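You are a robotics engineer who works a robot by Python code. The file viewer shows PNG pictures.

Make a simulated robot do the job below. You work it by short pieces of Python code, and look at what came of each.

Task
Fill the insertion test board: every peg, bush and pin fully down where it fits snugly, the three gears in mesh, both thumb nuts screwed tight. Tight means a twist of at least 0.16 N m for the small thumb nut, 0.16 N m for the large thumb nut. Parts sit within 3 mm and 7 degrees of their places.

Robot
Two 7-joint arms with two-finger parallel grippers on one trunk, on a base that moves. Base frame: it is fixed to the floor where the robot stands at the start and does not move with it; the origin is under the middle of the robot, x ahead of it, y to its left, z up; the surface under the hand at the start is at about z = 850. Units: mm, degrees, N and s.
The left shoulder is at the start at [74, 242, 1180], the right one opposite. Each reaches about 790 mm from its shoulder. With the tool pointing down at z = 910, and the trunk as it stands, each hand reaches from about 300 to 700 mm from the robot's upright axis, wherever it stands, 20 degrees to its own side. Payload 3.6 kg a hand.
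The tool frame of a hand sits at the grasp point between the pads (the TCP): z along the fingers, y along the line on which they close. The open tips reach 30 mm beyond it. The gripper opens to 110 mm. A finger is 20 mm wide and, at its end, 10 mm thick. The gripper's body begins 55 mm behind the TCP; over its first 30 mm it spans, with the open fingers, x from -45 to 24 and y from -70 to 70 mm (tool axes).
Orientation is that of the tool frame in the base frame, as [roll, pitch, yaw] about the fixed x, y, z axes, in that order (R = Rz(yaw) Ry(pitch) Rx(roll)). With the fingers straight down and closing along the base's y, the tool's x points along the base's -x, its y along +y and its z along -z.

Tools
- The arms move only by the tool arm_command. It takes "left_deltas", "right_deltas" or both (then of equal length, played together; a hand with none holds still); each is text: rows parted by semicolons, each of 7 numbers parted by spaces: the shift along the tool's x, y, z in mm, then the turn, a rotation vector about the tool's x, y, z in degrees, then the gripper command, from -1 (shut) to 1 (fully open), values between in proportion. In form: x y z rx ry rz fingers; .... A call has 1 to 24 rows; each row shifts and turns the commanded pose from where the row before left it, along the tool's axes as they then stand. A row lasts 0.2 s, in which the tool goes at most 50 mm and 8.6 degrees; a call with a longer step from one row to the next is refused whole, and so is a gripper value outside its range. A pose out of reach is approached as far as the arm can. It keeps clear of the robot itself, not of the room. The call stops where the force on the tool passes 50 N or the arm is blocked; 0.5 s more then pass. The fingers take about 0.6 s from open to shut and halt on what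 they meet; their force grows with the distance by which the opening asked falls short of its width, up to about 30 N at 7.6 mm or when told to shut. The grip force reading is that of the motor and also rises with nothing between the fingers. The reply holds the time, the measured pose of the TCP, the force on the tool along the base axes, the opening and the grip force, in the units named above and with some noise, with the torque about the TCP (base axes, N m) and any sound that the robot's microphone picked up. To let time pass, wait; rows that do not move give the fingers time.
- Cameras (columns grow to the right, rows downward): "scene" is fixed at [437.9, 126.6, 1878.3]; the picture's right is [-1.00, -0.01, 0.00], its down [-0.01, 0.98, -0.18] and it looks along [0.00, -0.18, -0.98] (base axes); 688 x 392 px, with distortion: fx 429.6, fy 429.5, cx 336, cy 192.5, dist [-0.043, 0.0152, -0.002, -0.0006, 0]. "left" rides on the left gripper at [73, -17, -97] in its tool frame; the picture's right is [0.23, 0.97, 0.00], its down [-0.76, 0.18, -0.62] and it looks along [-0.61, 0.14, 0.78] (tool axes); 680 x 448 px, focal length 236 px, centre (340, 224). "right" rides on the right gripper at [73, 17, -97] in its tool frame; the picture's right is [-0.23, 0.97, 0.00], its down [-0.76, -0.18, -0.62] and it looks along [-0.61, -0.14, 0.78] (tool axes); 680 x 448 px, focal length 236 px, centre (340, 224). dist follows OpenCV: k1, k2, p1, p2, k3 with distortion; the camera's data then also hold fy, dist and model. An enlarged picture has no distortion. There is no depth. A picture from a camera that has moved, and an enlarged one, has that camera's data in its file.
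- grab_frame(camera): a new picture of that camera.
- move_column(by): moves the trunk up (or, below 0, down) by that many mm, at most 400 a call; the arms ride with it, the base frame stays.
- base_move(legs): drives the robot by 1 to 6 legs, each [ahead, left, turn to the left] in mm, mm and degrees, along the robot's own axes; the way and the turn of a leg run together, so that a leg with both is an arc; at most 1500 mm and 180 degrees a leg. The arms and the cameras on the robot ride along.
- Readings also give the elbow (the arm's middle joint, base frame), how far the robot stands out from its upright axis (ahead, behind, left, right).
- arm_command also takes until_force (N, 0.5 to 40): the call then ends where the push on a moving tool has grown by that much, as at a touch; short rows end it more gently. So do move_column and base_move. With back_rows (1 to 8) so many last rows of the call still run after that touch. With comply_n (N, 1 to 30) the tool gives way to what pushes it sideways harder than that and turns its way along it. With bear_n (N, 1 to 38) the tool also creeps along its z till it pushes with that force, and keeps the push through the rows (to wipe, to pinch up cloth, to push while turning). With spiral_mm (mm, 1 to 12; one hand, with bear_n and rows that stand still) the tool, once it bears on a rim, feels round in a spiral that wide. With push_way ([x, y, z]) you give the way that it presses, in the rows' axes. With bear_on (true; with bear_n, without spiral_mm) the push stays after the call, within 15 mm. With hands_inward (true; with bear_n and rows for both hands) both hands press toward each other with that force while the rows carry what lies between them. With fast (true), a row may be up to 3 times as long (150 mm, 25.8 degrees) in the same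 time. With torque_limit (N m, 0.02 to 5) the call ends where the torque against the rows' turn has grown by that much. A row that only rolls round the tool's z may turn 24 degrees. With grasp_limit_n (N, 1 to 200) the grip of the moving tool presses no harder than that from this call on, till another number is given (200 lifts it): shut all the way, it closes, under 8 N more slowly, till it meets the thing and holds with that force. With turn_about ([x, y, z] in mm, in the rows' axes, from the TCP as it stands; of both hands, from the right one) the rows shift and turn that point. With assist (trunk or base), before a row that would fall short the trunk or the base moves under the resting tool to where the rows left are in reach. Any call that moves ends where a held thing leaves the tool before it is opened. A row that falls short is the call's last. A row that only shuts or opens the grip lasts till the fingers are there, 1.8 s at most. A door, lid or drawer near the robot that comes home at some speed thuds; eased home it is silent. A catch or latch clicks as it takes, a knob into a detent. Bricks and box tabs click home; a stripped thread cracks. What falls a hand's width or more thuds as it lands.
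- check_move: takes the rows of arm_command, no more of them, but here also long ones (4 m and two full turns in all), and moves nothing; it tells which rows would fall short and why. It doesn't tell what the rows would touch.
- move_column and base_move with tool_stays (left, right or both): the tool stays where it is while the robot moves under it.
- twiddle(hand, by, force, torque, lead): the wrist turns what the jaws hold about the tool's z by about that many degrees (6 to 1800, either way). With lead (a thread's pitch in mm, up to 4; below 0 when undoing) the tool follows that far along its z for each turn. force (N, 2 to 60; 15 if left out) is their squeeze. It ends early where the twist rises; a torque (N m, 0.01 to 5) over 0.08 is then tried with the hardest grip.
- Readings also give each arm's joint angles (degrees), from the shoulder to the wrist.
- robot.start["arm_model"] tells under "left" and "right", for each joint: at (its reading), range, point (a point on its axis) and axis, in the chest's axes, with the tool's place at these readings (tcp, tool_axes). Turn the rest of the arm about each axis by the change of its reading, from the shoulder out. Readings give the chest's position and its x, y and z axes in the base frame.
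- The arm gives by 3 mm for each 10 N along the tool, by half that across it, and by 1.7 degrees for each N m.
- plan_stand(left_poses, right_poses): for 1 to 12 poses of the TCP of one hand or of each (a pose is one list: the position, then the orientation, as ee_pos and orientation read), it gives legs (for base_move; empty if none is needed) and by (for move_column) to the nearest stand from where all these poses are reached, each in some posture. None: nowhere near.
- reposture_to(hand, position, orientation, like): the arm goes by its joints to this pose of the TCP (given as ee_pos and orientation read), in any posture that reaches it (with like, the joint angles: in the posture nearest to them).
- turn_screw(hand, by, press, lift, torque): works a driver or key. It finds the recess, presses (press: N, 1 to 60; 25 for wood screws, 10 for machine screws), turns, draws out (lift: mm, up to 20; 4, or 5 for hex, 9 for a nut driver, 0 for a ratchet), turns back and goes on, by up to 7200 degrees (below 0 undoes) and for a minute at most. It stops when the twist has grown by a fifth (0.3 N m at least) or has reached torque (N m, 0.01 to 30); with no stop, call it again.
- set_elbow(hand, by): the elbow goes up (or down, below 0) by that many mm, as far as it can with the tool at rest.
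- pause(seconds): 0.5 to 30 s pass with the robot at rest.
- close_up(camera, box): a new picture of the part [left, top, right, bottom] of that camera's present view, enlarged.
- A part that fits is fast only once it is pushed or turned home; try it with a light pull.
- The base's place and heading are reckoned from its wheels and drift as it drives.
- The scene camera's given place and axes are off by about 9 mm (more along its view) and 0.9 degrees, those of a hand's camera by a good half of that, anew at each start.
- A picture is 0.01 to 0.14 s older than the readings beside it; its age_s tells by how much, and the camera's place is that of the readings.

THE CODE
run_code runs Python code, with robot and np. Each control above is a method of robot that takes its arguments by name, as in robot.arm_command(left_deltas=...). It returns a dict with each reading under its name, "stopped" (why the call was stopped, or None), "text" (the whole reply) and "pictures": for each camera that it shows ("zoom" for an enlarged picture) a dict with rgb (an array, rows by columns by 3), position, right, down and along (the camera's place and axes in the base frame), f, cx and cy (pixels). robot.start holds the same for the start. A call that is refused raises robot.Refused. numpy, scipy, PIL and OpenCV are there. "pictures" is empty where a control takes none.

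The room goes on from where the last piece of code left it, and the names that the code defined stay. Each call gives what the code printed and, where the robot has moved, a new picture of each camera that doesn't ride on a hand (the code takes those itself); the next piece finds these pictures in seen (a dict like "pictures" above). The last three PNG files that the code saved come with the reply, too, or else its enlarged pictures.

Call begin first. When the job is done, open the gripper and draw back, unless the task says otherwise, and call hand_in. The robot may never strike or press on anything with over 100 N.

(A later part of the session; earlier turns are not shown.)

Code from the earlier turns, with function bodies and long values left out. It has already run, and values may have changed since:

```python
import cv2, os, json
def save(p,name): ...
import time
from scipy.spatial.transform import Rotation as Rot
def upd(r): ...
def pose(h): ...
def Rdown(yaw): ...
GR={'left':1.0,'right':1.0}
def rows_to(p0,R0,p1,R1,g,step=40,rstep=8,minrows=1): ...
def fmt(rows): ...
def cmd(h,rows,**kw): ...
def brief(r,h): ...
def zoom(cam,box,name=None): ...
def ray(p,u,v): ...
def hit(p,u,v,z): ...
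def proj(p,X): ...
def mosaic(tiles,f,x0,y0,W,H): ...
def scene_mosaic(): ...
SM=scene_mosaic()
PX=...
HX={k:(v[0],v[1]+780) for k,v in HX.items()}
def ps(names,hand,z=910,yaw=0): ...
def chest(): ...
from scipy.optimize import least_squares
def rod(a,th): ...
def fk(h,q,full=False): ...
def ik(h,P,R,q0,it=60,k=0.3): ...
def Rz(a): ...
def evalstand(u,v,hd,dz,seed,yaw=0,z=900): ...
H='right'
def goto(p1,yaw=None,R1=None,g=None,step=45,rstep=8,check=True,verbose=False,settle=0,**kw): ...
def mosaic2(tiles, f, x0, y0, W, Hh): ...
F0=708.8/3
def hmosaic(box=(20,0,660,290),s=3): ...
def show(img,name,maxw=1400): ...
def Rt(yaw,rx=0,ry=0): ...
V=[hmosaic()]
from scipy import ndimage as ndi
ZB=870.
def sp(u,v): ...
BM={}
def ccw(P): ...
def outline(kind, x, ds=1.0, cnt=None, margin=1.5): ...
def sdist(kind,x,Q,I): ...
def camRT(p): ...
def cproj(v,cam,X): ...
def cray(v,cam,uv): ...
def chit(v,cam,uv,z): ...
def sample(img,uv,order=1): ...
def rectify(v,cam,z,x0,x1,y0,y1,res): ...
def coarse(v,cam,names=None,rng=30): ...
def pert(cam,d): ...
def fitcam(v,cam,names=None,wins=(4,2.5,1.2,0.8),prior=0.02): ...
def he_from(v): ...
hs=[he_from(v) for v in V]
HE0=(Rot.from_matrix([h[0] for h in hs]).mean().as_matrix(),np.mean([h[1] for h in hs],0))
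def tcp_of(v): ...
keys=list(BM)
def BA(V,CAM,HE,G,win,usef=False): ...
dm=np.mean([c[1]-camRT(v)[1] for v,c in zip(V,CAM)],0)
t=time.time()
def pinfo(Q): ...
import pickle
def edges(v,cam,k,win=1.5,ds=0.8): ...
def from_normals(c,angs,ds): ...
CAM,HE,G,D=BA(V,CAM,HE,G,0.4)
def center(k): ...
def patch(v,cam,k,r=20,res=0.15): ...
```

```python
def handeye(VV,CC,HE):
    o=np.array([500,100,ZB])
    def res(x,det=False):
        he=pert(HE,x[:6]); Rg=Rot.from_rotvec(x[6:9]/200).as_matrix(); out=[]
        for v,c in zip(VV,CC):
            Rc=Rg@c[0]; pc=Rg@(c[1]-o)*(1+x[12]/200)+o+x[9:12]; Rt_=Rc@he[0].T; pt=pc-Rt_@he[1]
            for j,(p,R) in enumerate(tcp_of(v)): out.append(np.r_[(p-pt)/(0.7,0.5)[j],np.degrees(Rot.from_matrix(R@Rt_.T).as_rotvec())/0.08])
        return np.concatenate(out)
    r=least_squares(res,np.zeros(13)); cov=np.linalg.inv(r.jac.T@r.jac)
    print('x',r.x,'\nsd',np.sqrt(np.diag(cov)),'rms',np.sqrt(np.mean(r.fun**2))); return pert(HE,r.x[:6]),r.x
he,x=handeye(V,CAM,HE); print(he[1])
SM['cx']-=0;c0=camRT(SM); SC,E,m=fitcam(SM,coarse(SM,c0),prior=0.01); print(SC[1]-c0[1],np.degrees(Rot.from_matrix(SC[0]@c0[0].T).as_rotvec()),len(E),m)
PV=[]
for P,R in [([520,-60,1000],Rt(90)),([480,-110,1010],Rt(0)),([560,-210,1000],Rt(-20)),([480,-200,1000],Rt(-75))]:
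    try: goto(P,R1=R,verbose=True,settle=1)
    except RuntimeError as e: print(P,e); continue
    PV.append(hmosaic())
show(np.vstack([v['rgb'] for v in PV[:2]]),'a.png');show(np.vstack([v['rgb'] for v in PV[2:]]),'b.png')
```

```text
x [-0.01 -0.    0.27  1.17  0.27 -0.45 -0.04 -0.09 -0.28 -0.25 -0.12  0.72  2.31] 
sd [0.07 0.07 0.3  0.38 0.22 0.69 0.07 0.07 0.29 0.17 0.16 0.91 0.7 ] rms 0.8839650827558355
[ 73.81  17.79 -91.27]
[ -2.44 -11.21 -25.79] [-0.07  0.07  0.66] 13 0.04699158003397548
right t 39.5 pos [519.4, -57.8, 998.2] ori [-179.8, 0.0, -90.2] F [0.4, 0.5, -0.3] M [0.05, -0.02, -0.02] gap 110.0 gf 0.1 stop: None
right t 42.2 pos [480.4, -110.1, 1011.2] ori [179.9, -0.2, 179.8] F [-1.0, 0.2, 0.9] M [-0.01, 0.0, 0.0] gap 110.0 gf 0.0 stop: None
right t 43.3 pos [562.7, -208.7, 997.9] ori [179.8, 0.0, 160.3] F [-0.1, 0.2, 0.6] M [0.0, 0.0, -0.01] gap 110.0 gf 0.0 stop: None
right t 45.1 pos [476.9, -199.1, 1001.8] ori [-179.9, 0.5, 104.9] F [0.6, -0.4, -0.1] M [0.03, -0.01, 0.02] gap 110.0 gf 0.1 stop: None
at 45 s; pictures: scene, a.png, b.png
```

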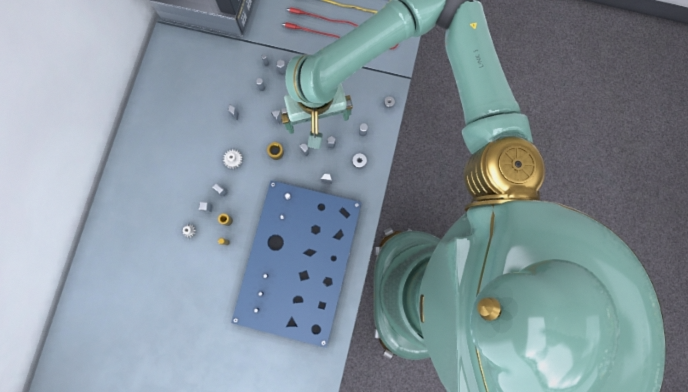

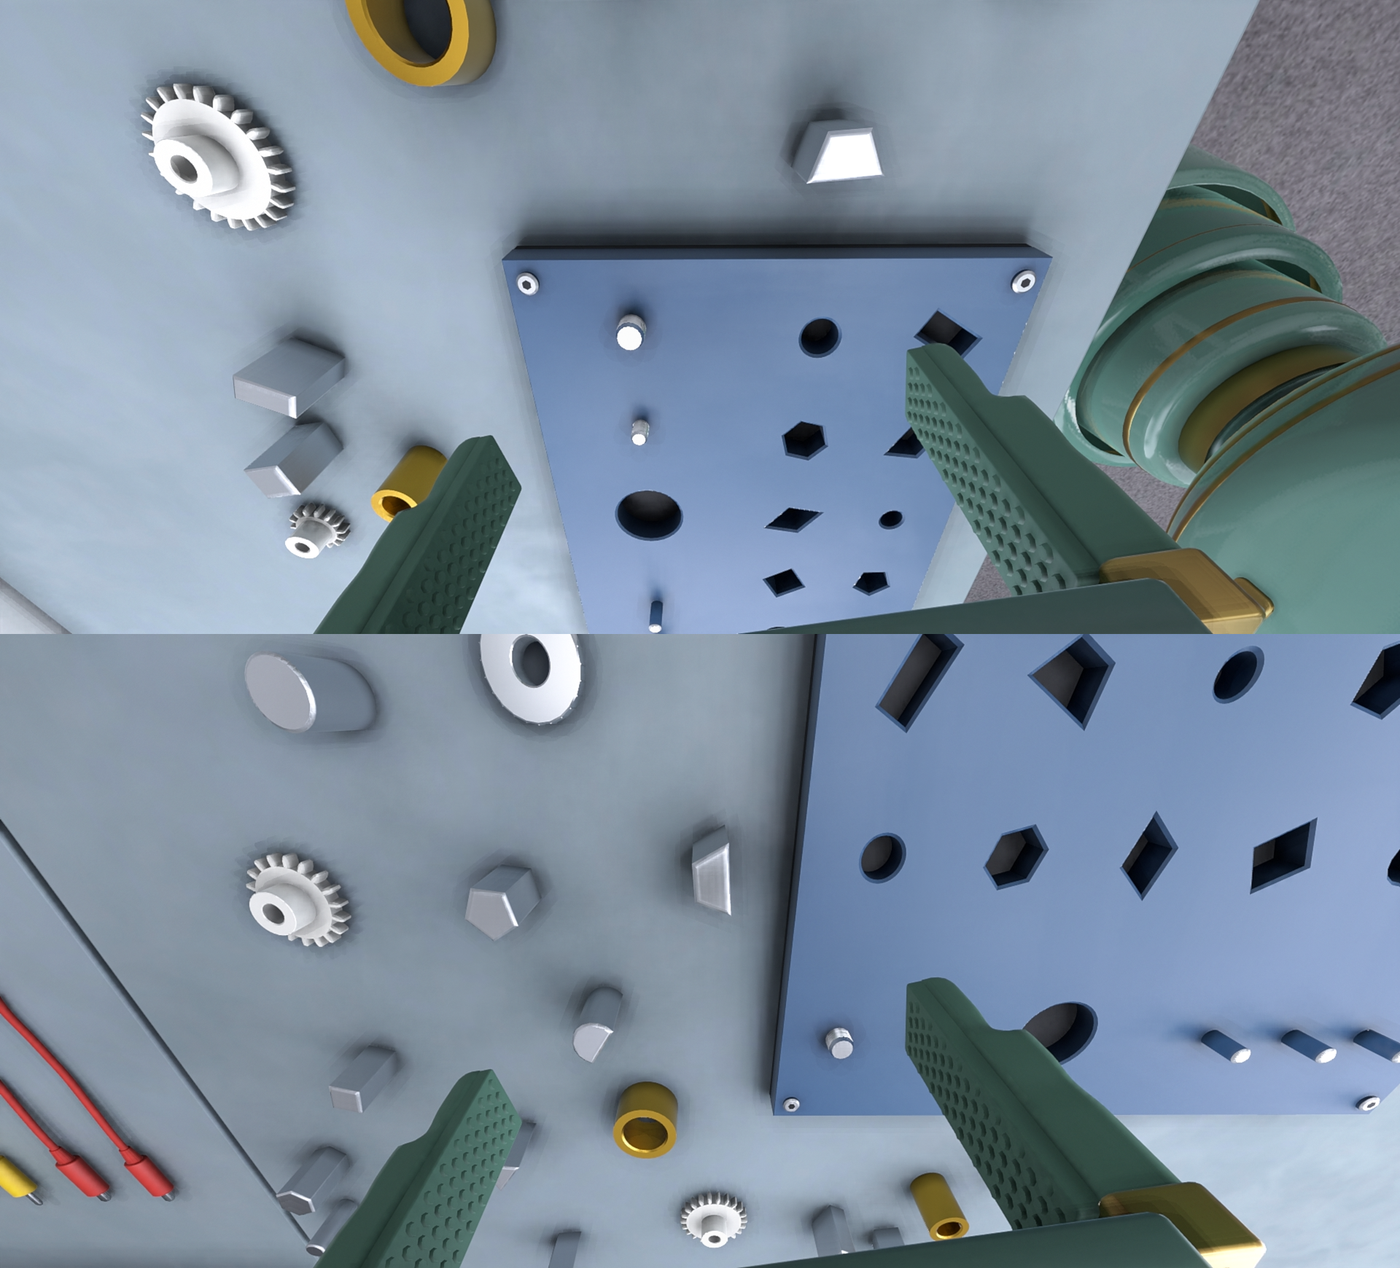

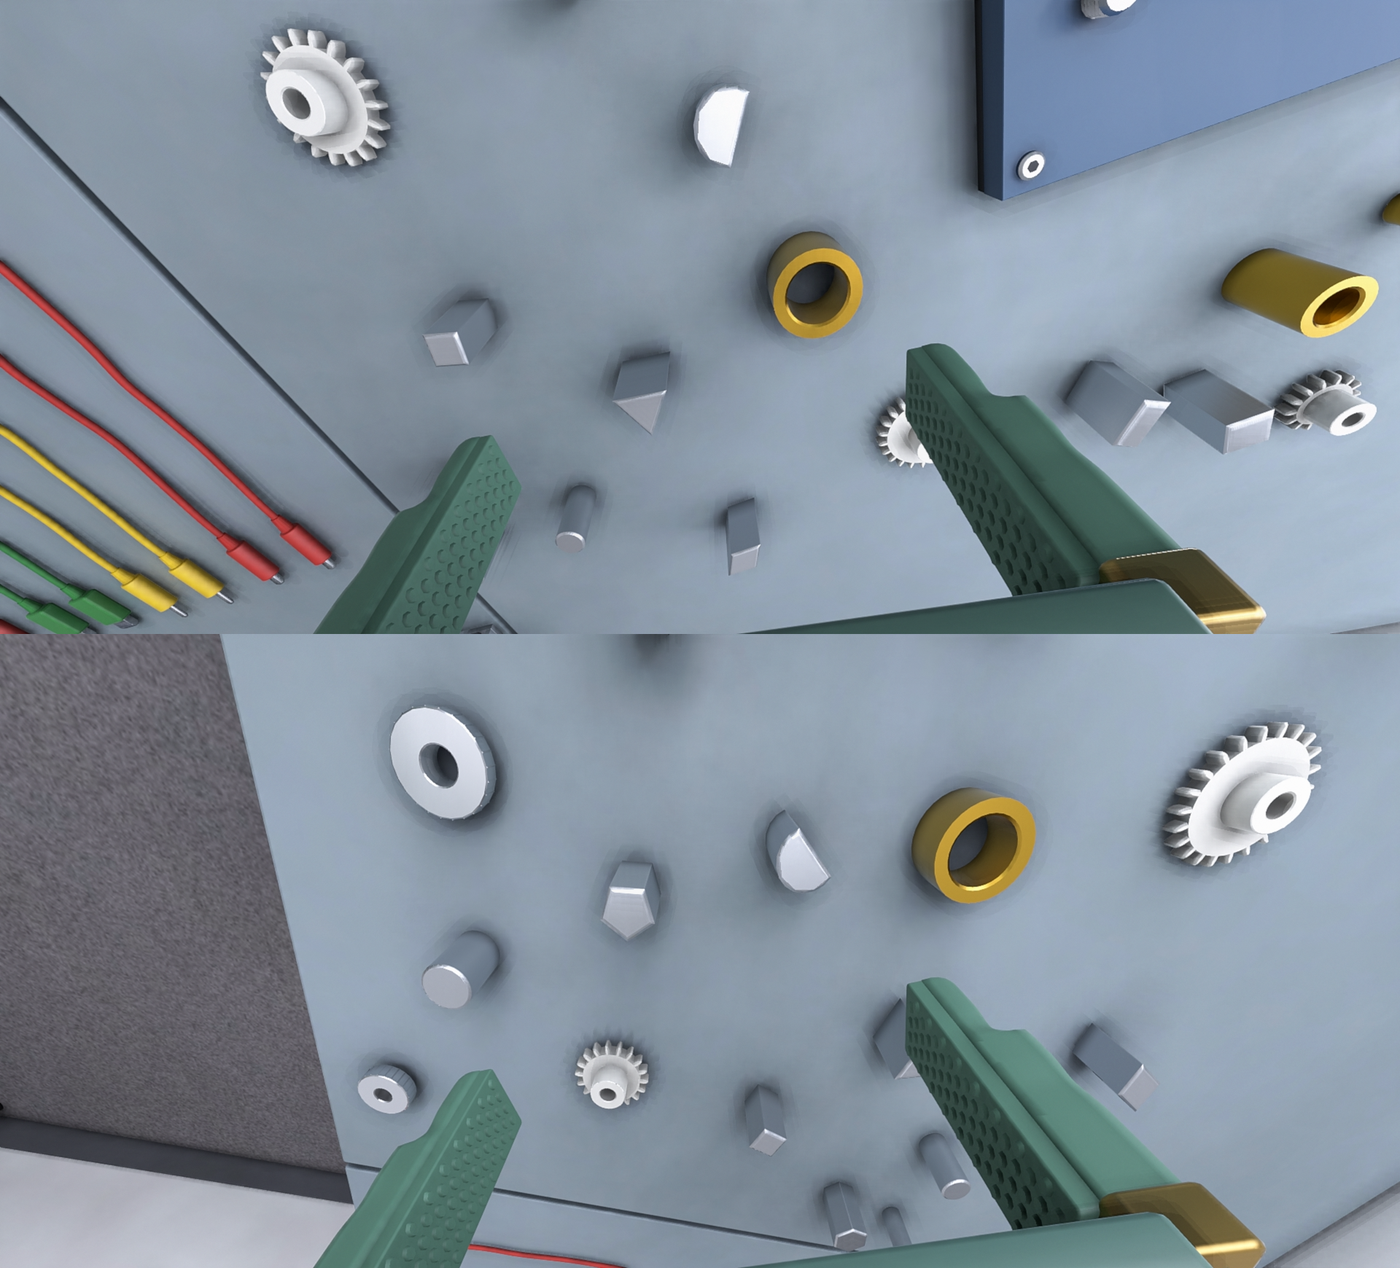

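```python
def apply_sim(sc,yawrad,t):
    global CAM
    o=np.array([500,100,ZB]); Rg=Rot.from_rotvec([0,0,yawrad]).as_matrix(); T=lambda P:(np.atleast_2d(P)-o[:2])@Rg[:2,:2].T*sc+o[:2]+t
    for k in BM:
        kind,x=BM[k]; x=x.copy()
        if kind=='poly': x=T(x.reshape(-1,2)).ravel()
        else:
            x[:2]=T(x[:2])[0]; x[2]*=sc
            if kind=='D': x[3]+=yawrad; x[4]*=sc
        BM[k]=(kind,x)
    CAM=[(Rg@c[0],Rg@(c[1]-o)*sc+o+np.r_[t,0]) for c in CAM]
apply_sim(1.011,x[8]/200,x[9:11]); HE=he
CAM=[fitcam(v,c,wins=(0.5,),prior=0.005)[0] for v,c in zip(V,CAM)]
T_WB=(np.eye(3),np.array([0,0,-0.7]))  # robot base -> world
def tcp_meas(v):
    (p1,R1),(p2,R2)=tcp_of(v); p=(p1/0.49+p2/0.25)/(1/0.49+1/0.25); R=Rot.from_matrix([R1,R2]).mean().as_matrix()
    return p,R
def cam_pred(v):
    p,R=tcp_meas(v); return T_WB[0]@R@HE[0], T_WB[0]@(p+R@HE[1])+T_WB[1]
PC=[cam_pred(v) for v in PV]
for i in (0,1):
    c,E,m=fitcam(PV[i],PC[i],wins=(1.5,0.8,0.5)); print(c[1]-PC[i][1],len(E),m); PC[i]=c
HE,x=handeye(V+PV[:2],CAM+PC[:2],HE); print(HE[1])
c0=camRT(SM); SC,E,m=fitcam(SM,coarse(SM,c0),prior=0.003); print(SC[1]-c0[1],np.degrees(Rot.from_matrix(SC[0]@c0[0].T).as_rotvec()),len(E),m)
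def tri(obs):
    A=np.zeros((3,3));b=np.zeros(3);L=[]
    for v,c,uv in obs:
        d=cray(v,c,uv);d/=np.linalg.norm(d);M=np.eye(3)-np.outer(d,d);A+=M;b+=M@c[1];L.append((M,c[1]))
    X=np.linalg.solve(A,b); return X,[round(float(np.linalg.norm(M@(X-p))),2) for M,p in L]
k_=1920/1400
def o(i,u,v): return (PV[i],PC[i],(u*k_,(v-(634.4 if i%2 else 0))*k_))
s=lambda k:(SM,SC,PX[k])
print('r_l',tri([s('r_l'),o(1,279,692),o(3,447,985)]))
print('pent',tri([s('pent'),o(1,492,915),o(3,628,912)]))
print('gear_m',tri([s('gear_m'),o(1,273,913),o(2,295,103),o(3,608,1094)]))
print('gear_l',tri([s('gear_l'),o(0,183,169),o(1,714,1238),o(3,1281,805)]))
print('gear_s',tri([s('gear_s'),o(0,302,547),o(2,1352,418)]))
print('bush_l',tri([s('bush_l'),o(1,645,1130),o(2,817,292),o(3,983,849)]))
print('bush_s',tri([s('bush_s'),o(1,949,1227),o(2,1339,306)]))
print('nut_l',tri([s('nut_l'),o(1,531,661),o(3,439,765)]))
print('nut_s',tri([s('nut_s'),o(3,383,1095)]))
print('r_m',tri([s('r_m'),o(2,571,541),o(3,956,1188)]))
s=lambda k:(SM,SC,HX[k])
print('stud_l',tri([s('stud_l'),o(0,629,338),o(1,841,1049)]))
print('stud_s',tri([s('stud_s'),o(0,639,439)]))
print('sh1',tri([s('sh1'),o(1,1240,1056)]))
print('board corner top/bottom',chit(PV[2],PC[2],(1002*k_,200*k_),870),[chit(PV[2],PC[2],(979*k_,190*k_),z) for z in (850,852)])
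```

```text
[ 0.41 -0.41 -0.38] 10 0.10630261726202117
[ 0.04 -1.25 -0.61] 10 0.036465003586352074
x [ 0.04 -0.02  0.03 -0.34 -0.06  0.19 -0.07 -0.1  -0.07  0.06  0.01  1.41 -0.62] 
sd [0.07 0.07 0.23 0.22 0.19 0.67 0.07 0.07 0.22 0.15 0.15 0.72 0.31] rms 0.9130654211045242
[ 73.46  17.73 -91.08]
[ -3.25 -11.17 -14.97] [-0.06  0.08  0.58] 13 0.047917794721803686
r_l (array([ 373.64, -220.97,  888.2 ]), [0.96, 1.14, 1.97])
pent (array([ 450.91, -187.41,  889.13]), [0.86, 0.46, 1.21])
gear_m (array([ 433.06, -287.79,  869.67]), [0.81, 0.77, 0.65, 1.18])
gear_l (array([ 688.32, -146.61,  872.13]), [0.21, 0.81, 1.22, 1.79])
gear_s (array([781.31,  29.58, 872.33]), [0.14, 0.86, 0.75])
bush_l (array([ 584.52, -164.64,  873.55]), [1.31, 1.74, 0.62, 1.99])
bush_s (array([692.97,   4.03, 887.68]), [0.5, 1.55, 1.45])
nut_l (array([ 382.07, -145.83,  865.04]), [0.86, 0.61, 1.43])
nut_s (array([ 308.69, -297.88,  862.22]), [0.91, 0.91])
r_m (array([ 629.12, -333.1 ,  887.89]), [1.31, 0.32, 1.0])
stud_l (array([549.31, -54.21, 880.92]), [0.36, 0.27, 0.29])
stud_s (array([560.25,  -5.11, 881.29]), [0.15, 0.15])
sh1 (array([591.19, 130.1 , 888.33]), [0.06, 0.06])
board corner top/bottom [592.69 -91.16 870.  ] [array([592.36, -91.25, 850.  ]), array([591.59, -91.89, 852.  ])]
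at 45 s; pictures: none, as the robot has not moved
```

```python
v=V[0]
im=v['rgb'].copy()
for sx in (-10,10):
    for sy in (-55,55):
        for z in (30,10,-10):
            u=cproj(v,HE,[sx,sy,z]); cv2.circle(im,tuple(np.round(u).astype(int).tolist()),2,(255,0,0),-1)
a=np.hstack([im[560:860,560:800],im[430:730,1180:1420]])
show(cv2.resize(a,None,fx=2.5,fy=2.5,interpolation=cv2.INTER_CUBIC),'a.png')
def drawpts(im,v,cam,X,col=(255,0,0),sc=1,off=(0,0)):
    for u in cproj(v,cam,X):
        u=(u-off+0.5)*sc-0.5
        if np.all(np.abs(u)<5000): cv2.circle(im,tuple(np.round(u).astype(int).tolist()),1,col,-1)
def crop(v,cam,X,r,sc):
    u=np.round(cproj(v,cam,X)).astype(int)-r
    M=np.array([[sc,0,-sc*u[0]+(sc-1)/2],[0,sc,-sc*u[1]+(sc-1)/2]],float)
    return cv2.warpAffine(v['rgb'],M,(int(2*r*sc),int(2*r*sc)),flags=cv2.INTER_CUBIC),u
ims=[]
for i,k,r in [(8,'big',110),(9,'big',110),(1,'r_l',110)]:
    im,u=crop(V[i],CAM[i],np.r_[center(k),865],r,2)
    P,N,I=outline(*BM[k],ds=2.5)
    for z,col in [(856,(255,0,0)),(852,(0,255,0))]: drawpts(im,V[i],CAM[i],np.c_[P-1.2*N,np.full(len(P),z)],col,2,u)
    ims.append(im)
show((np.hstack(ims)/255.)**0.7*255//1 if 0 else ((np.hstack(ims)/255.)**0.7*255).astype(np.uint8),'b.png')
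```

```text
at 45 s; pictures: a.png, b.png
```

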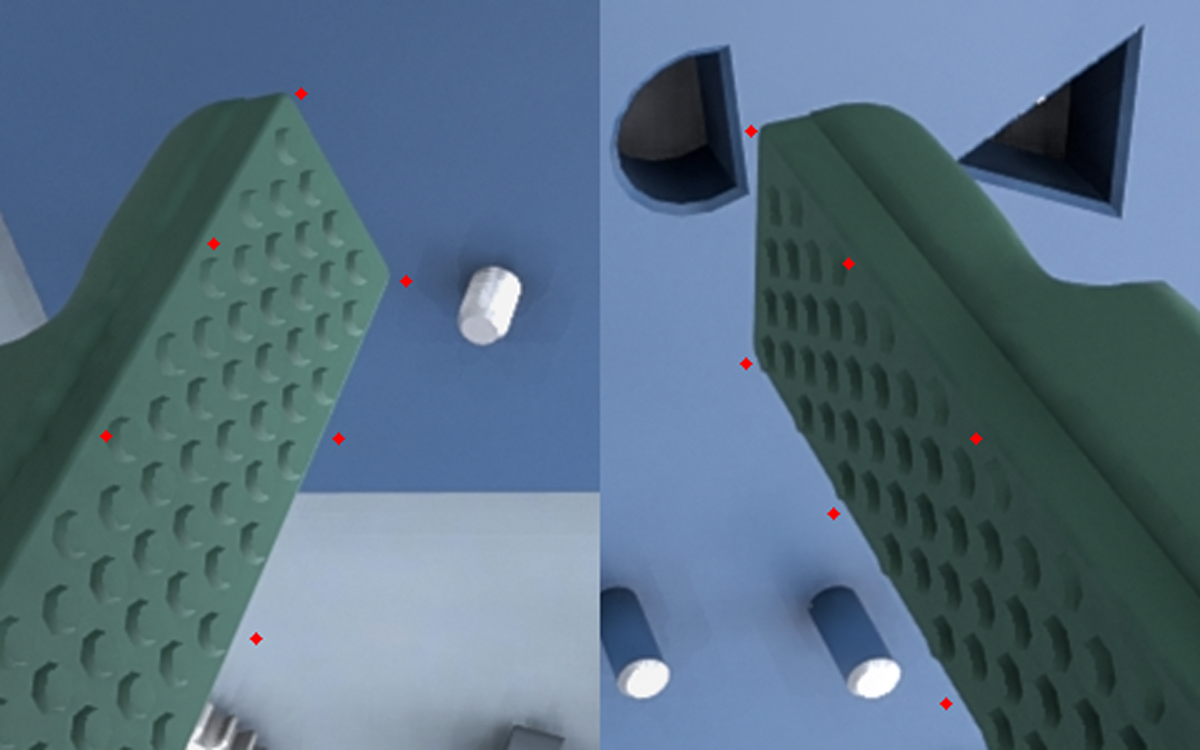

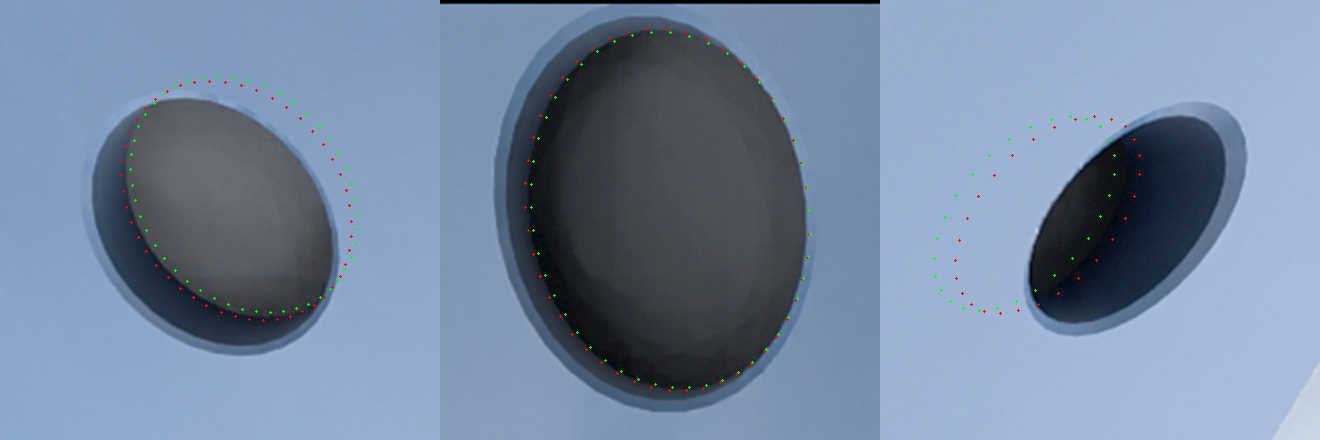

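```python
OFF=1.45
SH={}  # shape in own frame, as it lies in its hole (yaw 0), origin = hole centre
for k in keys:
    kind,x=BM[k]
    if kind=='poly':
        c,L,A,Dd=pinfo(x); SH[k]=dict(A=np.radians(A),d=Dd-OFF,sharp=np.ones(len(A),bool))
    elif kind=='circ':
        A=np.radians(np.arange(0,360,7.5)); SH[k]=dict(A=A,d=np.full(len(A),x[2]-OFF),sharp=np.zeros(len(A),bool))
    else:
        r=x[2]-OFF; dd=x[4]-OFF; al=np.arccos(dd/r); A=np.r_[x[3],x[3]+np.linspace(al+0.14,2*np.pi-al-0.14,20)]
        sh=np.zeros(21,bool); sh[:2]=True; SH[k]=dict(A=A,d=np.r_[dd,np.full(20,r)],sharp=sh)
    SH[k].update(h=39.,c=0.8)
def circ(r,h,c=0.5,ri=None): 
    A=np.radians(np.arange(0,360,7.5)); return dict(A=A,d=np.full(len(A),float(r)),sharp=np.zeros(len(A),bool),h=h,c=c,ri=ri)
def verts(sh,inset=0):
    N=np.c_[np.cos(sh['A']),np.sin(sh['A'])]; d=sh['d']-inset
    return np.array([np.linalg.solve(np.array([N[i-1],N[i]]),[d[i-1],d[i]]) for i in range(len(N))]),N
def model_pts(sh,camo,ds=1.0,parts='tvb'):
    # points on visible edges, object frame (z up, bottom at 0); returns X, tangent, tag
    Q,N=verts(sh); Qi,_=verts(sh,sh['c']); h=sh['h']; c=sh['c']; n=len(Q); X=[];T=[];tag=[]
    front=((camo[:2]-Q)*N).sum(1)>0
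    def seg(a,b,t,m=1.0):
        L=np.linalg.norm(b-a); k=max(1,int((L-2*m)/ds)); ss=np.linspace(m,L-m,k) if k>1 else [L/2]
        for s_ in ss: X.append(a+(b-a)*s_/L);T.append((b-a)/L);tag.append(t)
    for i in range(n):
        j=(i+1)%n
        if 't' in parts:
            cf=(np.r_[N[i],1]@(camo-np.r_[Q[i],h-c]))>0
            if front[i] or cf: seg(np.r_[Q[i],h-c],np.r_[Q[j],h-c],'t' if not front[i] else 'f')
            else: seg(np.r_[Qi[i],h],np.r_[Qi[j],h],'t')
        if 'b' in parts and front[i]: seg(np.r_[Q[i],sh.get('cb',0.8)],np.r_[Q[j],sh.get('cb',0.8)],'b')
        if 'v' in parts and (front[i]!=front[i-1] or (front[i] and sh['sharp'][i])): seg(np.r_[Q[i],1.5],np.r_[Q[i],h-1.5],'v' if front[i]!=front[i-1] else 'c')
    if sh.get('ri') and 't' in parts:
        for a in np.arange(0,2*np.pi,ds/sh['ri']):
            X.append([sh['ri']*np.cos(a),sh['ri']*np.sin(a),h]);T.append([-np.sin(a),np.cos(a),0]);tag.append('i')
    return np.array(X),np.array(T),np.array(tag)
def prep(v):
    if 'gx' not in v:
        L=np.log(v['rgb'].astype(np.float32)+20); L=cv2.GaussianBlur(L,(0,0),0.9)
        v['gx']=cv2.Sobel(L,cv2.CV_32F,1,0)/8; v['gy']=cv2.Sobel(L,cv2.CV_32F,0,1)/8
        r=v['rgb'].astype(int); m=((r[...,1]>r[...,2]+5)&(r[...,1]>r[...,0]+12)).astype(np.uint8)
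        v['fing']=cv2.dilate(cv2.morphologyEx(m,cv2.MORPH_OPEN,np.ones((3,3),np.uint8)),np.ones((9,9),np.uint8)).astype(np.float32)
def gmag(v,uv,n):
    g=sample(v['gx'],uv)*n[...,0,None]+sample(v['gy'],uv)*n[...,1,None]; return np.nan_to_num(np.sqrt((g**2).mean(-1)))
def projn(v,cam,X,T):
    u=cproj(v,cam,X); t=cproj(v,cam,X+0.1*T)-u; t/=np.linalg.norm(t,axis=-1,keepdims=True)+1e-9; return u,np.stack([t[...,1],-t[...,0]],-1)
def score(v,cam,sh,R,p,parts='tvb',mp=None):
    prep(v); X,T,_=mp or model_pts(sh,R.T@(cam[1]-p),parts=parts); u,n=projn(v,cam,X@R.T+p,T@R.T); g=gmag(v,u,n)
    return np.mean(np.sqrt(np.minimum(g,0.06))*(np.nan_to_num(sample(v['fing'],u),nan=1)<0.5))
def grid_search(v,cam,sh,p,yaws,rng=4,st=0.5,parts='tvb'):
    prep(v); best=(-1,); dd=np.array([[a,b,0] for a in np.arange(-rng,rng+.01,st) for b in np.arange(-rng,rng+.01,st)])
    for y in yaws:
        R=Rz(y); X,T,_=model_pts(sh,R.T@(cam[1]-p),ds=2,parts=parts); W=X@R.T+p
        u,n=projn(v,cam,W[None]+dd[:,None],np.broadcast_to(T@R.T,(len(dd),)+T.shape)); sc=np.mean(np.sqrt(np.minimum(gmag(v,u,n),0.06))*(np.nan_to_num(sample(v['fing'],u),nan=1)<0.5),1)
        i=sc.argmax()
        if sc[i]>best[0]: best=(sc[i],p+dd[i],y)
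    return best
def fitobj(views,shf,posef,x0,sig,wins=(1.5,0.8,0.5),parts='tvb',skip='f'):
    # shf(x)->shape, posef(x)->(R,p) or list per view; sig: prior sd
    x=np.array(x0,float); x0=x.copy(); sig=np.array(sig,float)
    for win in wins:
        obs=[]; sh=shf(x); R,p=posef(x)
        for v,cam in views:
            prep(v); camo=R.T@(cam[1]-p); X,T,tag=model_pts(sh,camo,parts=parts); u,n=projn(v,cam,X@R.T+p,T@R.T)
            ppm=v['f']/((p-cam[1])@cam[0][:,2]); s=np.arange(-win*ppm-1,win*ppm+1.01,0.25)
            uv=u[:,None]+n[:,None]*s[None,:,None]; g=gmag(v,uv,np.broadcast_to(n[:,None],uv.shape))
            gw=g*np.exp(-0.5*(s/(win*ppm))**2); pk=np.zeros_like(g,bool); pk[:,1:-1]=(g[:,1:-1]>=g[:,:-2])&(g[:,1:-1]>g[:,2:])
            j=(gw*pk).argmax(1); ii=np.arange(len(j)); ok=pk[ii,j]&(g[ii,j]>0.008)&(np.nan_to_num(sample(v['fing'],uv),nan=1).max(1)<0.5)&~np.isin(tag,list(skip))
            obs.append((v,cam,camo,ok,uv[ii,j][ok],n[ok],np.sqrt(np.minimum(g[ii,j][ok],0.04)/0.04)/ppm,X,tag))
        def res(x):
            s2=shf(x); R,p=posef(x); out=[]
            for v,cam,camo,ok,m,n,w,X,tag in obs:
                X2=X.copy(); X2[:,2]*=s2['h']/sh['h']
                dr=np.mean(s2['d']-sh['d'])
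                if dr: X2[tag!='i',:2]*=1+dr/np.mean(sh['d'])
                if sh.get('ri'): X2[tag=='i',:2]*=s2['ri']/sh['ri']
                d=((cproj(v,cam,X2[ok]@R.T+p)-m)*n).sum(1)*w/max(0.12,win/4); out.append(0.5*np.sign(d)*np.sqrt(np.log1p(d*d)))
            return np.concatenate(out+[(x-x0)/sig])
        o=least_squares(res,x,x_scale=np.minimum(sig,1)); x=o.x
    return x,(sum(len(q[4]) for q in obs),round(float(np.median(np.abs(o.fun))),2))
def overlay(v,cam,sh,R,p,r=None,size=300,parts='tvb'):
    ppm=v['f']/((p-cam[1])@cam[0][:,2]); r=int(r or 30*ppm); sc=size/(2*r)
    im,u=crop(v,cam,p+R@[0,0,sh['h']/2],r,sc); im=cv2.resize(im,(size,size)) if im.shape[0]!=size else im
    X,T,tag=model_pts(sh,R.T@(cam[1]-p),ds=2,parts=parts); drawpts(im,v,cam,X@R.T+p,(255,0,0),sc,u); return im
PEG=['r_s','r_m','r_l','hex','sq_s','sq_l','rhom','tri','pent','D','trap','rect']
SYM={'r_s':0,'r_m':0,'r_l':0,'hex':60,'sq_s':90,'sq_l':90,'rhom':180,'tri':120,'pent':72,'D':360,'trap':360,'rect':180}
PP={};ims=[];t=time.time()
for k in PEG:
    p=chit(SM,SC,PX[k],889.);p[2]=850
    sc,p,y=grid_search(SM,SC,SH[k],p,np.arange(0,max(SYM[k],1),4),rng=4,st=0.8)
    x,q=fitobj([(SM,SC)],lambda x:dict(SH[k],h=x[3]),lambda x:(Rz(x[2]),np.r_[x[:2],850]),[p[0],p[1],y,39],[3,3,10 if SYM[k] else .01,2],wins=(1.2,0.7))
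    PP[k]=x[:3]; print(k,x,q); ims.append(overlay(SM,SC,dict(SH[k],h=x[3]),Rz(x[2]),np.r_[x[:2],850]))
print(time.time()-t);show(np.vstack([np.hstack(ims[i:i+4]) for i in (0,4,8)]),'a.png')
```

```text
r_s [ 620.45 -399.95   -0.     39.18] (110, 0.42)
r_m [ 627.87 -332.38   -0.     40.27] (108, 0.35)
r_l [ 373.98 -220.78   -0.     40.3 ] (111, 0.41)
hex [ 579.09 -381.53    5.93   36.84] (168, 0.39)
sq_s [ 517.68 -301.54   75.05   39.47] (137, 0.21)
sq_l [742.47 -26.32  67.75  36.43] (150, 0.3)
rhom [ 691.76 -262.23  107.53   34.84] (134, 0.28)
tri [ 583.68 -252.43   66.85   35.62] (148, 0.41)
pent [ 450.83 -187.68   45.05   38.24] (183, 0.41)
D [ 515.7  -167.42  305.79   39.01] (125, 0.31)
trap [458.3  -99.45 120.33  35.  ] (113, 0.32)
rect [711.16 -67.08   5.94  35.74] (146, 0.34)
6.854404449462891
at 45 s; pictures: a.png
```

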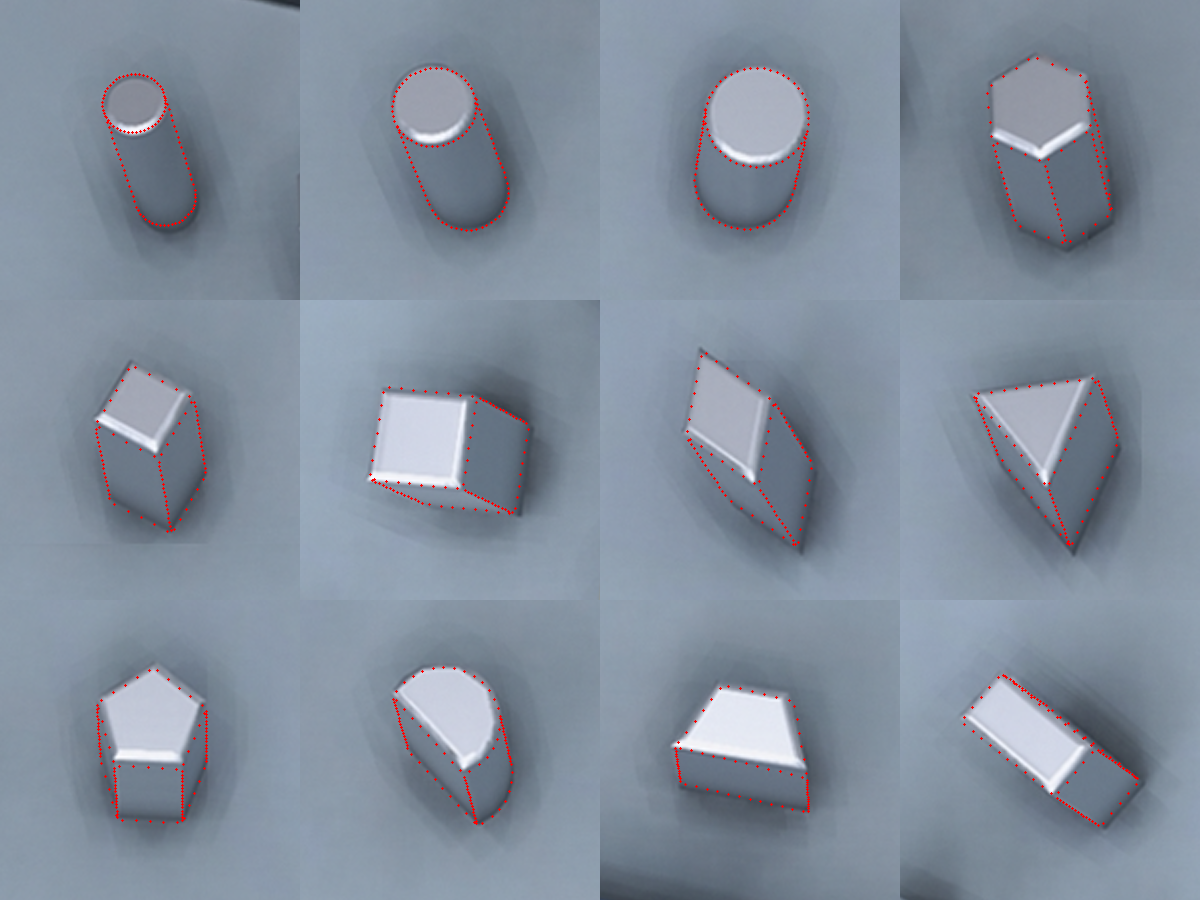

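```python
for k in PEG: SH[k].update(h=40.,c=1.0,cb=1.0)
def gg(gap): return float(np.clip(gap/55-1,-1,1))
def w2b(P): return T_WB[0].T@(np.asarray(P,float)-T_WB[1])
def wyaw(): return np.degrees(np.arctan2(T_WB[0][1,0],T_WB[0][0,0]))
def gow(P,yaw,**kw): return goto(w2b(P),R1=T_WB[0].T@Rdown(yaw),**kw)
def yaw_of(R): return np.degrees(np.arctan2(-R[0,1],R[1,1]))
def wrap(a,m=360): return (a+m/2)%m-m/2
def zoom_at(Xtool,s=5,dv=0):
    u=cproj(dict(f=F0,cx=340,cy=224),HE,Xtool); w,h=680/s,448/s
    x=np.clip(u[0]-w/2,0,680-w); y=np.clip(u[1]-h/2+dv,0,448-h)
    p=zoom(H,[x,y,x+w,y+h]); p['cx']-=.5;p['cy']-=.5; p['tcp']=pose(H); return p
def still(n=2): return cmd(H,[[0]*6+[GR[H]]]*n)
def options(k,phis,lo=-60,hi=200):
    th=PP[k][2]; out=[]
    for ph in phis:
        for n in (0,180):
            y1=wrap(ph+th-90+n-70)+70
            for m in np.arange(0,360,SYM[k] or 360):
                y2=wrap(y1-th+m-70)+70
                if lo<=y1<=hi and lo<=y2<=hi: out.append((round(y1,1),round(y2,1),round(ph,1),m))
    return sorted(out,key=lambda o:abs(o[0]-10)+abs(o[1]-10))
k='sq_s'; print(options(k,np.degrees(SH[k]['A'][:2]))[:4])
y1=options(k,np.degrees(SH[k]['A'][:2]))[0][0]
gow([PP[k][0],PP[k][1],1000],y1,g=gg(40)); r=gow([PP[k][0],PP[k][1],945],y1,settle=2,verbose=True); print(r['right_joint angles'])
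v=zoom_at([0,0,75],s=4); c=cam_pred(v)
x,q=fitobj([(v,c)],lambda x:dict(SH[k],h=x[3]),lambda x:(Rz(x[2]),np.r_[x[:2],850]),np.r_[PP[k],40],[3,3,10,1],wins=(2.5,1.2,0.7,0.4)); print(x,q,PP[k])
show(np.hstack([cv2.resize(v['rgb'],(910,600)),overlay(v,c,dict(SH[k],h=x[3]),Rz(x[2]),np.r_[x[:2],850],r=130,size=600)]),'a.png')
```

```text
[(np.float64(-27.7), np.float64(-12.8), np.float64(167.2), np.int64(90)), (np.float64(62.3), np.float64(-12.8), np.float64(77.2), np.int64(0)), (np.float64(-27.7), np.float64(77.2), np.float64(167.2), np.int64(180)), (np.float64(62.3), np.float64(77.2), np.float64(77.2), np.int64(90))]
right t 47.5 pos [518.2, -300.2, 946.0] ori [179.9, 0.1, 152.3] F [0.1, 0.1, -0.1] M [0.05, 0.02, 0.02] gap 40.4 gf 0.0 stop: None
[90.3, 81.8, -88.4, 98.2, 118.8, -100.4, 74.8]
[ 517.68 -301.54   75.05   40.  ] (0, 0.0) [ 517.68 -301.54   75.05]
at 48 s; pictures: scene, a.png
```

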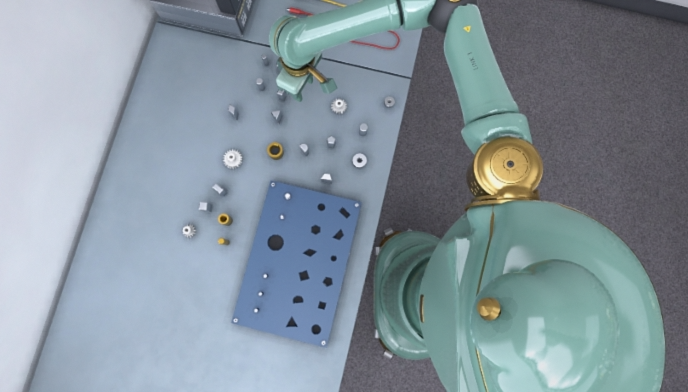

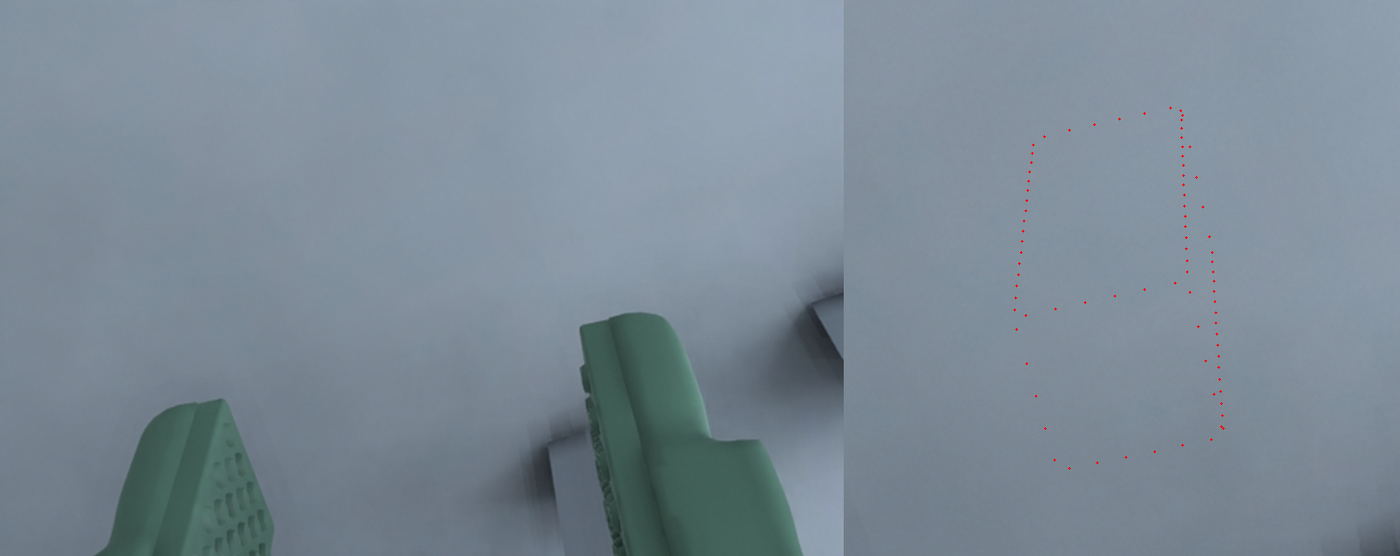

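```python
print({a:b for a,b in v.items() if a not in('rgb','gx','gy','fing')}); print(c, HE, T_WB)
r=robot.grab_frame(camera=H); f=r['pictures'][H]; f['tcp']=pose(H); im=f['rgb'].copy(); cf=cam_pred(f)
for k2 in PEG: drawpts(im,f,cf,np.array([np.r_[PP[k2][:2],z] for z in range(850,891,5)]))
show(cv2.resize(im,None,fx=2,fy=2),'a.png')
z=zoom('scene',[230,30,380,130]); z['cx']-=.5;z['cy']-=.5; im=z['rgb'].copy(); p,R=pose(H)
drawpts(im,z,SC,np.array([p+R@[a,b,zz] for a in (-10,10) for b in (-20,20) for zz in (30,20,10,0)])); show(im,'b.png')
```

```text
{'position': array([ 461.4, -252.8, 1043.3]), 'right': array([0.65, 0.76, 0.  ]), 'down': array([ 0.59, -0.51,  0.62]), 'along': array([ 0.47, -0.41, -0.78]), 'f': 945.2, 'cx': 343.5, 'cy': 465.5, 'age_s': 0.022, 'tcp': (array([ 518.2, -300.2,  946. ]), array([[-0.89,  0.46,  0.  ],
       [ 0.46,  0.89,  0.  ],
       [-0.  ,  0.  , -1.  ]]))}
(array([[ 0.65,  0.59,  0.48],
       [ 0.76, -0.51, -0.41],
       [ 0.  ,  0.63, -0.78]]), array([ 461.84, -251.22, 1036.74])) (array([[-0.22, -0.76, -0.61],
       [ 0.97, -0.17, -0.14],
       [ 0.  , -0.63,  0.78]]), array([ 73.46,  17.73, -91.08])) (array([[1., 0., 0.],
       [0., 1., 0.],
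       [0., 0., 1.]]), array([ 0. ,  0. , -0.7]))
at 48 s; pictures: a.png, b.png
```

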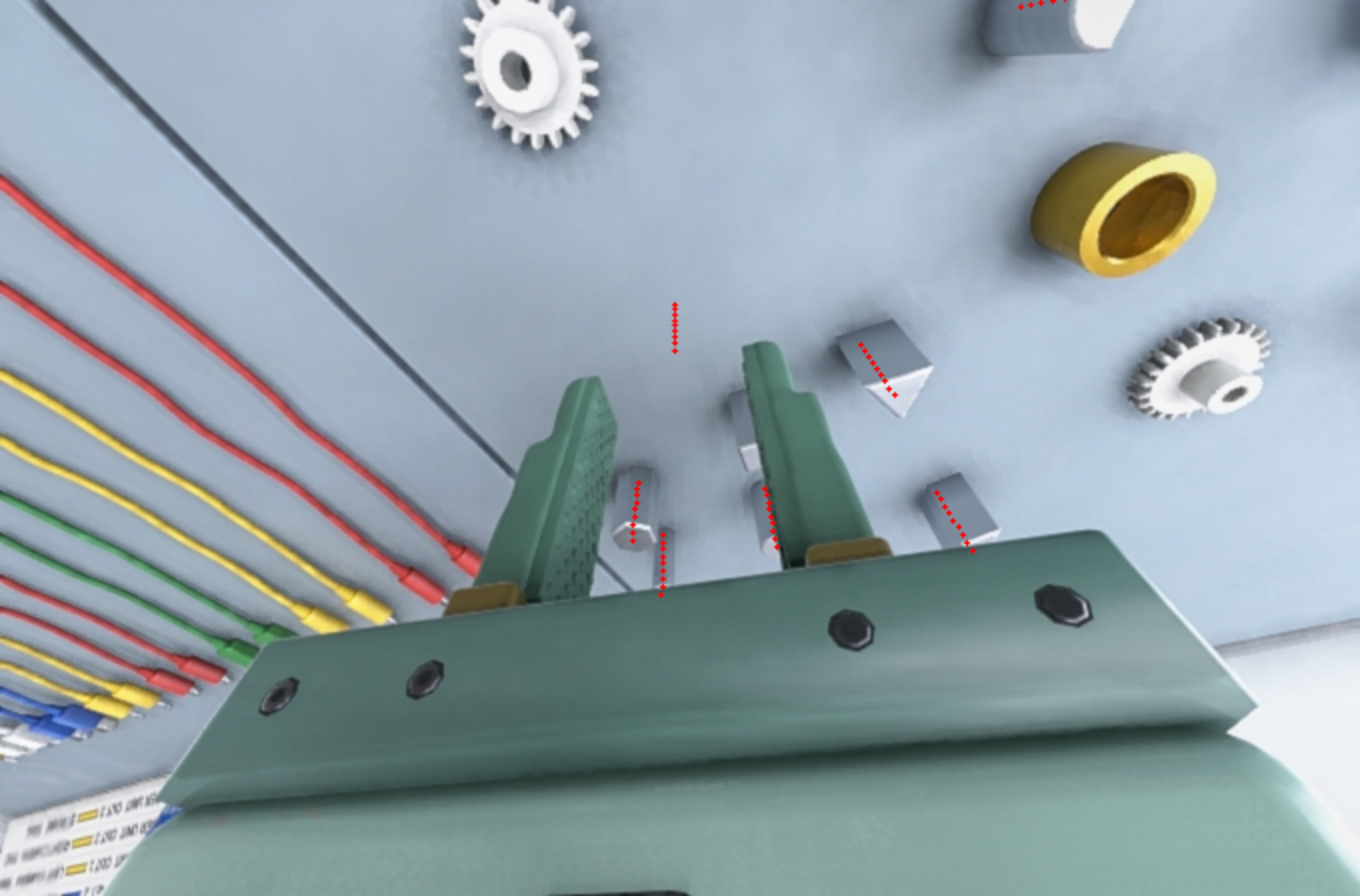

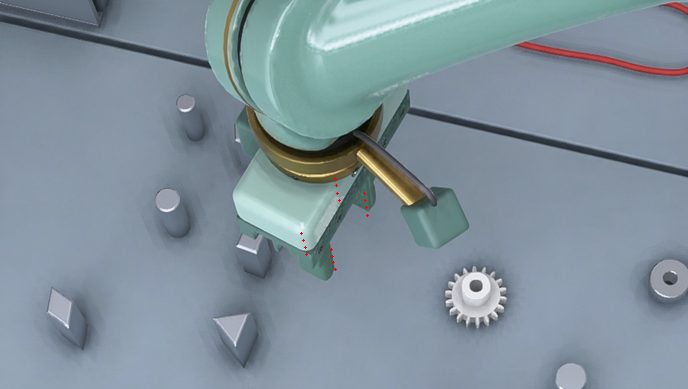

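```python
gow([518,-301,1020],y1); gow([450,-450,1050],-40,settle=1,verbose=True)
def scene_mosaic():
    tiles=[]
    for y in range(45,300,60):
        for x in [170,284]:
            tiles.append(zoom('scene',[x,y,x+118,y+66]))
    return mosaic2(tiles,429.6*6,(170-336)*6,(45-192.5)*6,232*6,306*6)
SM0=SM; SM1=scene_mosaic()
show(np.hstack([SM0['rgb'],SM1['rgb']]),'a.png')
```

```text
right t 50.1 pos [450.3, -450.2, 1049.5] ori [-180.0, -0.1, 139.9] F [0.3, 0.0, -0.6] M [0.0, 0.02, 0.01] gap 40.4 gf 0.1 stop: None
at 50 s; pictures: scene, a.png
```

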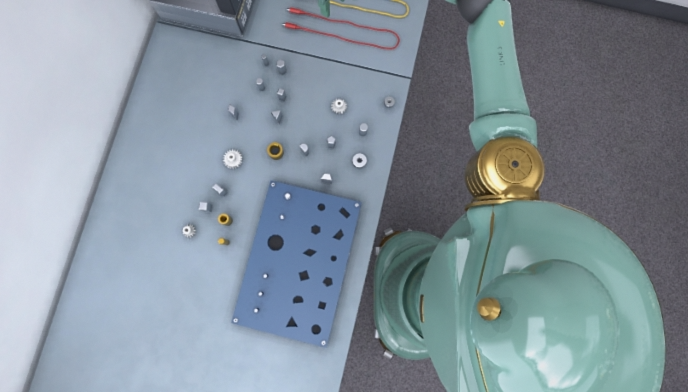

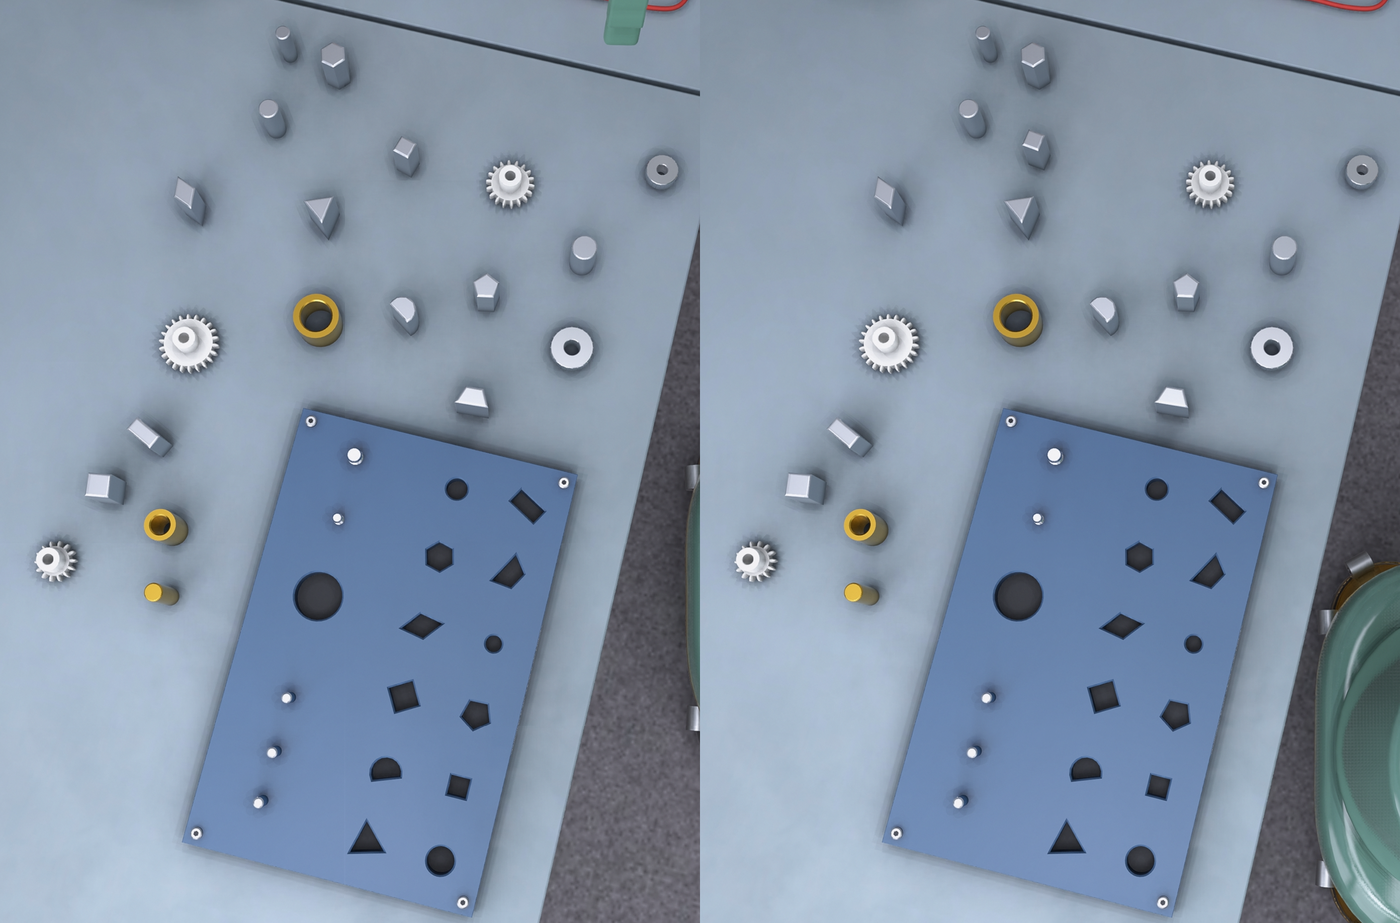

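```python
SC1,E,m=fitcam(SM1,SC,prior=0.02,wins=(1.5,0.8)); print(SC1[1]-SC[1],m)
k='sq_s'; p=chit(SM1,SC1,(335*1392/700,142*1392/700),890.);p[2]=850
sc,p,y=grid_search(SM1,SC1,SH[k],p,np.arange(0,90,3),rng=4,st=0.8)
x,q=fitobj([(SM1,SC1)],lambda x:SH[k],lambda x:(Rz(x[2]),np.r_[x[:2],850]),[p[0],p[1],y],[3,3,10],wins=(1.2,0.7)); print(x,q); PP[k]=x
op=options(k,np.degrees(SH[k]['A'][:2])); print(np.array(op[:4])); y1=op[0][0]
gow([PP[k][0],PP[k][1],1000],y1,g=gg(44)); r=gow([PP[k][0],PP[k][1],945],y1,settle=2,verbose=True); print(r['right_joint angles'])
v=zoom_at([0,0,75],s=5); c=cam_pred(v)
x,q=fitobj([(v,c)],lambda x:dict(SH[k],h=x[3]),lambda x:(Rz(x[2]),np.r_[x[:2],850]),np.r_[PP[k],40],[3,3,10,1],wins=(2.5,1.2,0.7,0.4)); print(x,q,PP[k])
show(np.hstack([cv2.resize(v['rgb'],(910,600)),overlay(v,c,dict(SH[k],h=x[3]),Rz(x[2]),np.r_[x[:2],850],r=130,size=600)]),'a.png')
```

```text
[ 0.   -0.87  0.02] 0.047827625451551725
[ 575.16 -307.9    83.02] (120, 0.38)
[[-19.8 -12.8 167.2  90. ]
 [ 70.3 -12.8  77.2   0. ]
 [-19.8  77.2 167.2 180. ]
 [ 70.3  77.2  77.2  90. ]]
right t 52.6 pos [574.8, -307.8, 947.8] ori [-179.8, -0.1, 160.1] F [-0.2, -0.1, -0.5] M [0.0, 0.03, 0.01] gap 44.5 gf 0.1 stop: None
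[84.4, 71.3, -78.5, 83.1, 119.1, -105.9, 64.6]
[ 575.85 -306.41   82.56   40.07] (149, 0.28) [ 575.16 -307.9    83.02]
at 53 s; pictures: scene, a.png
```

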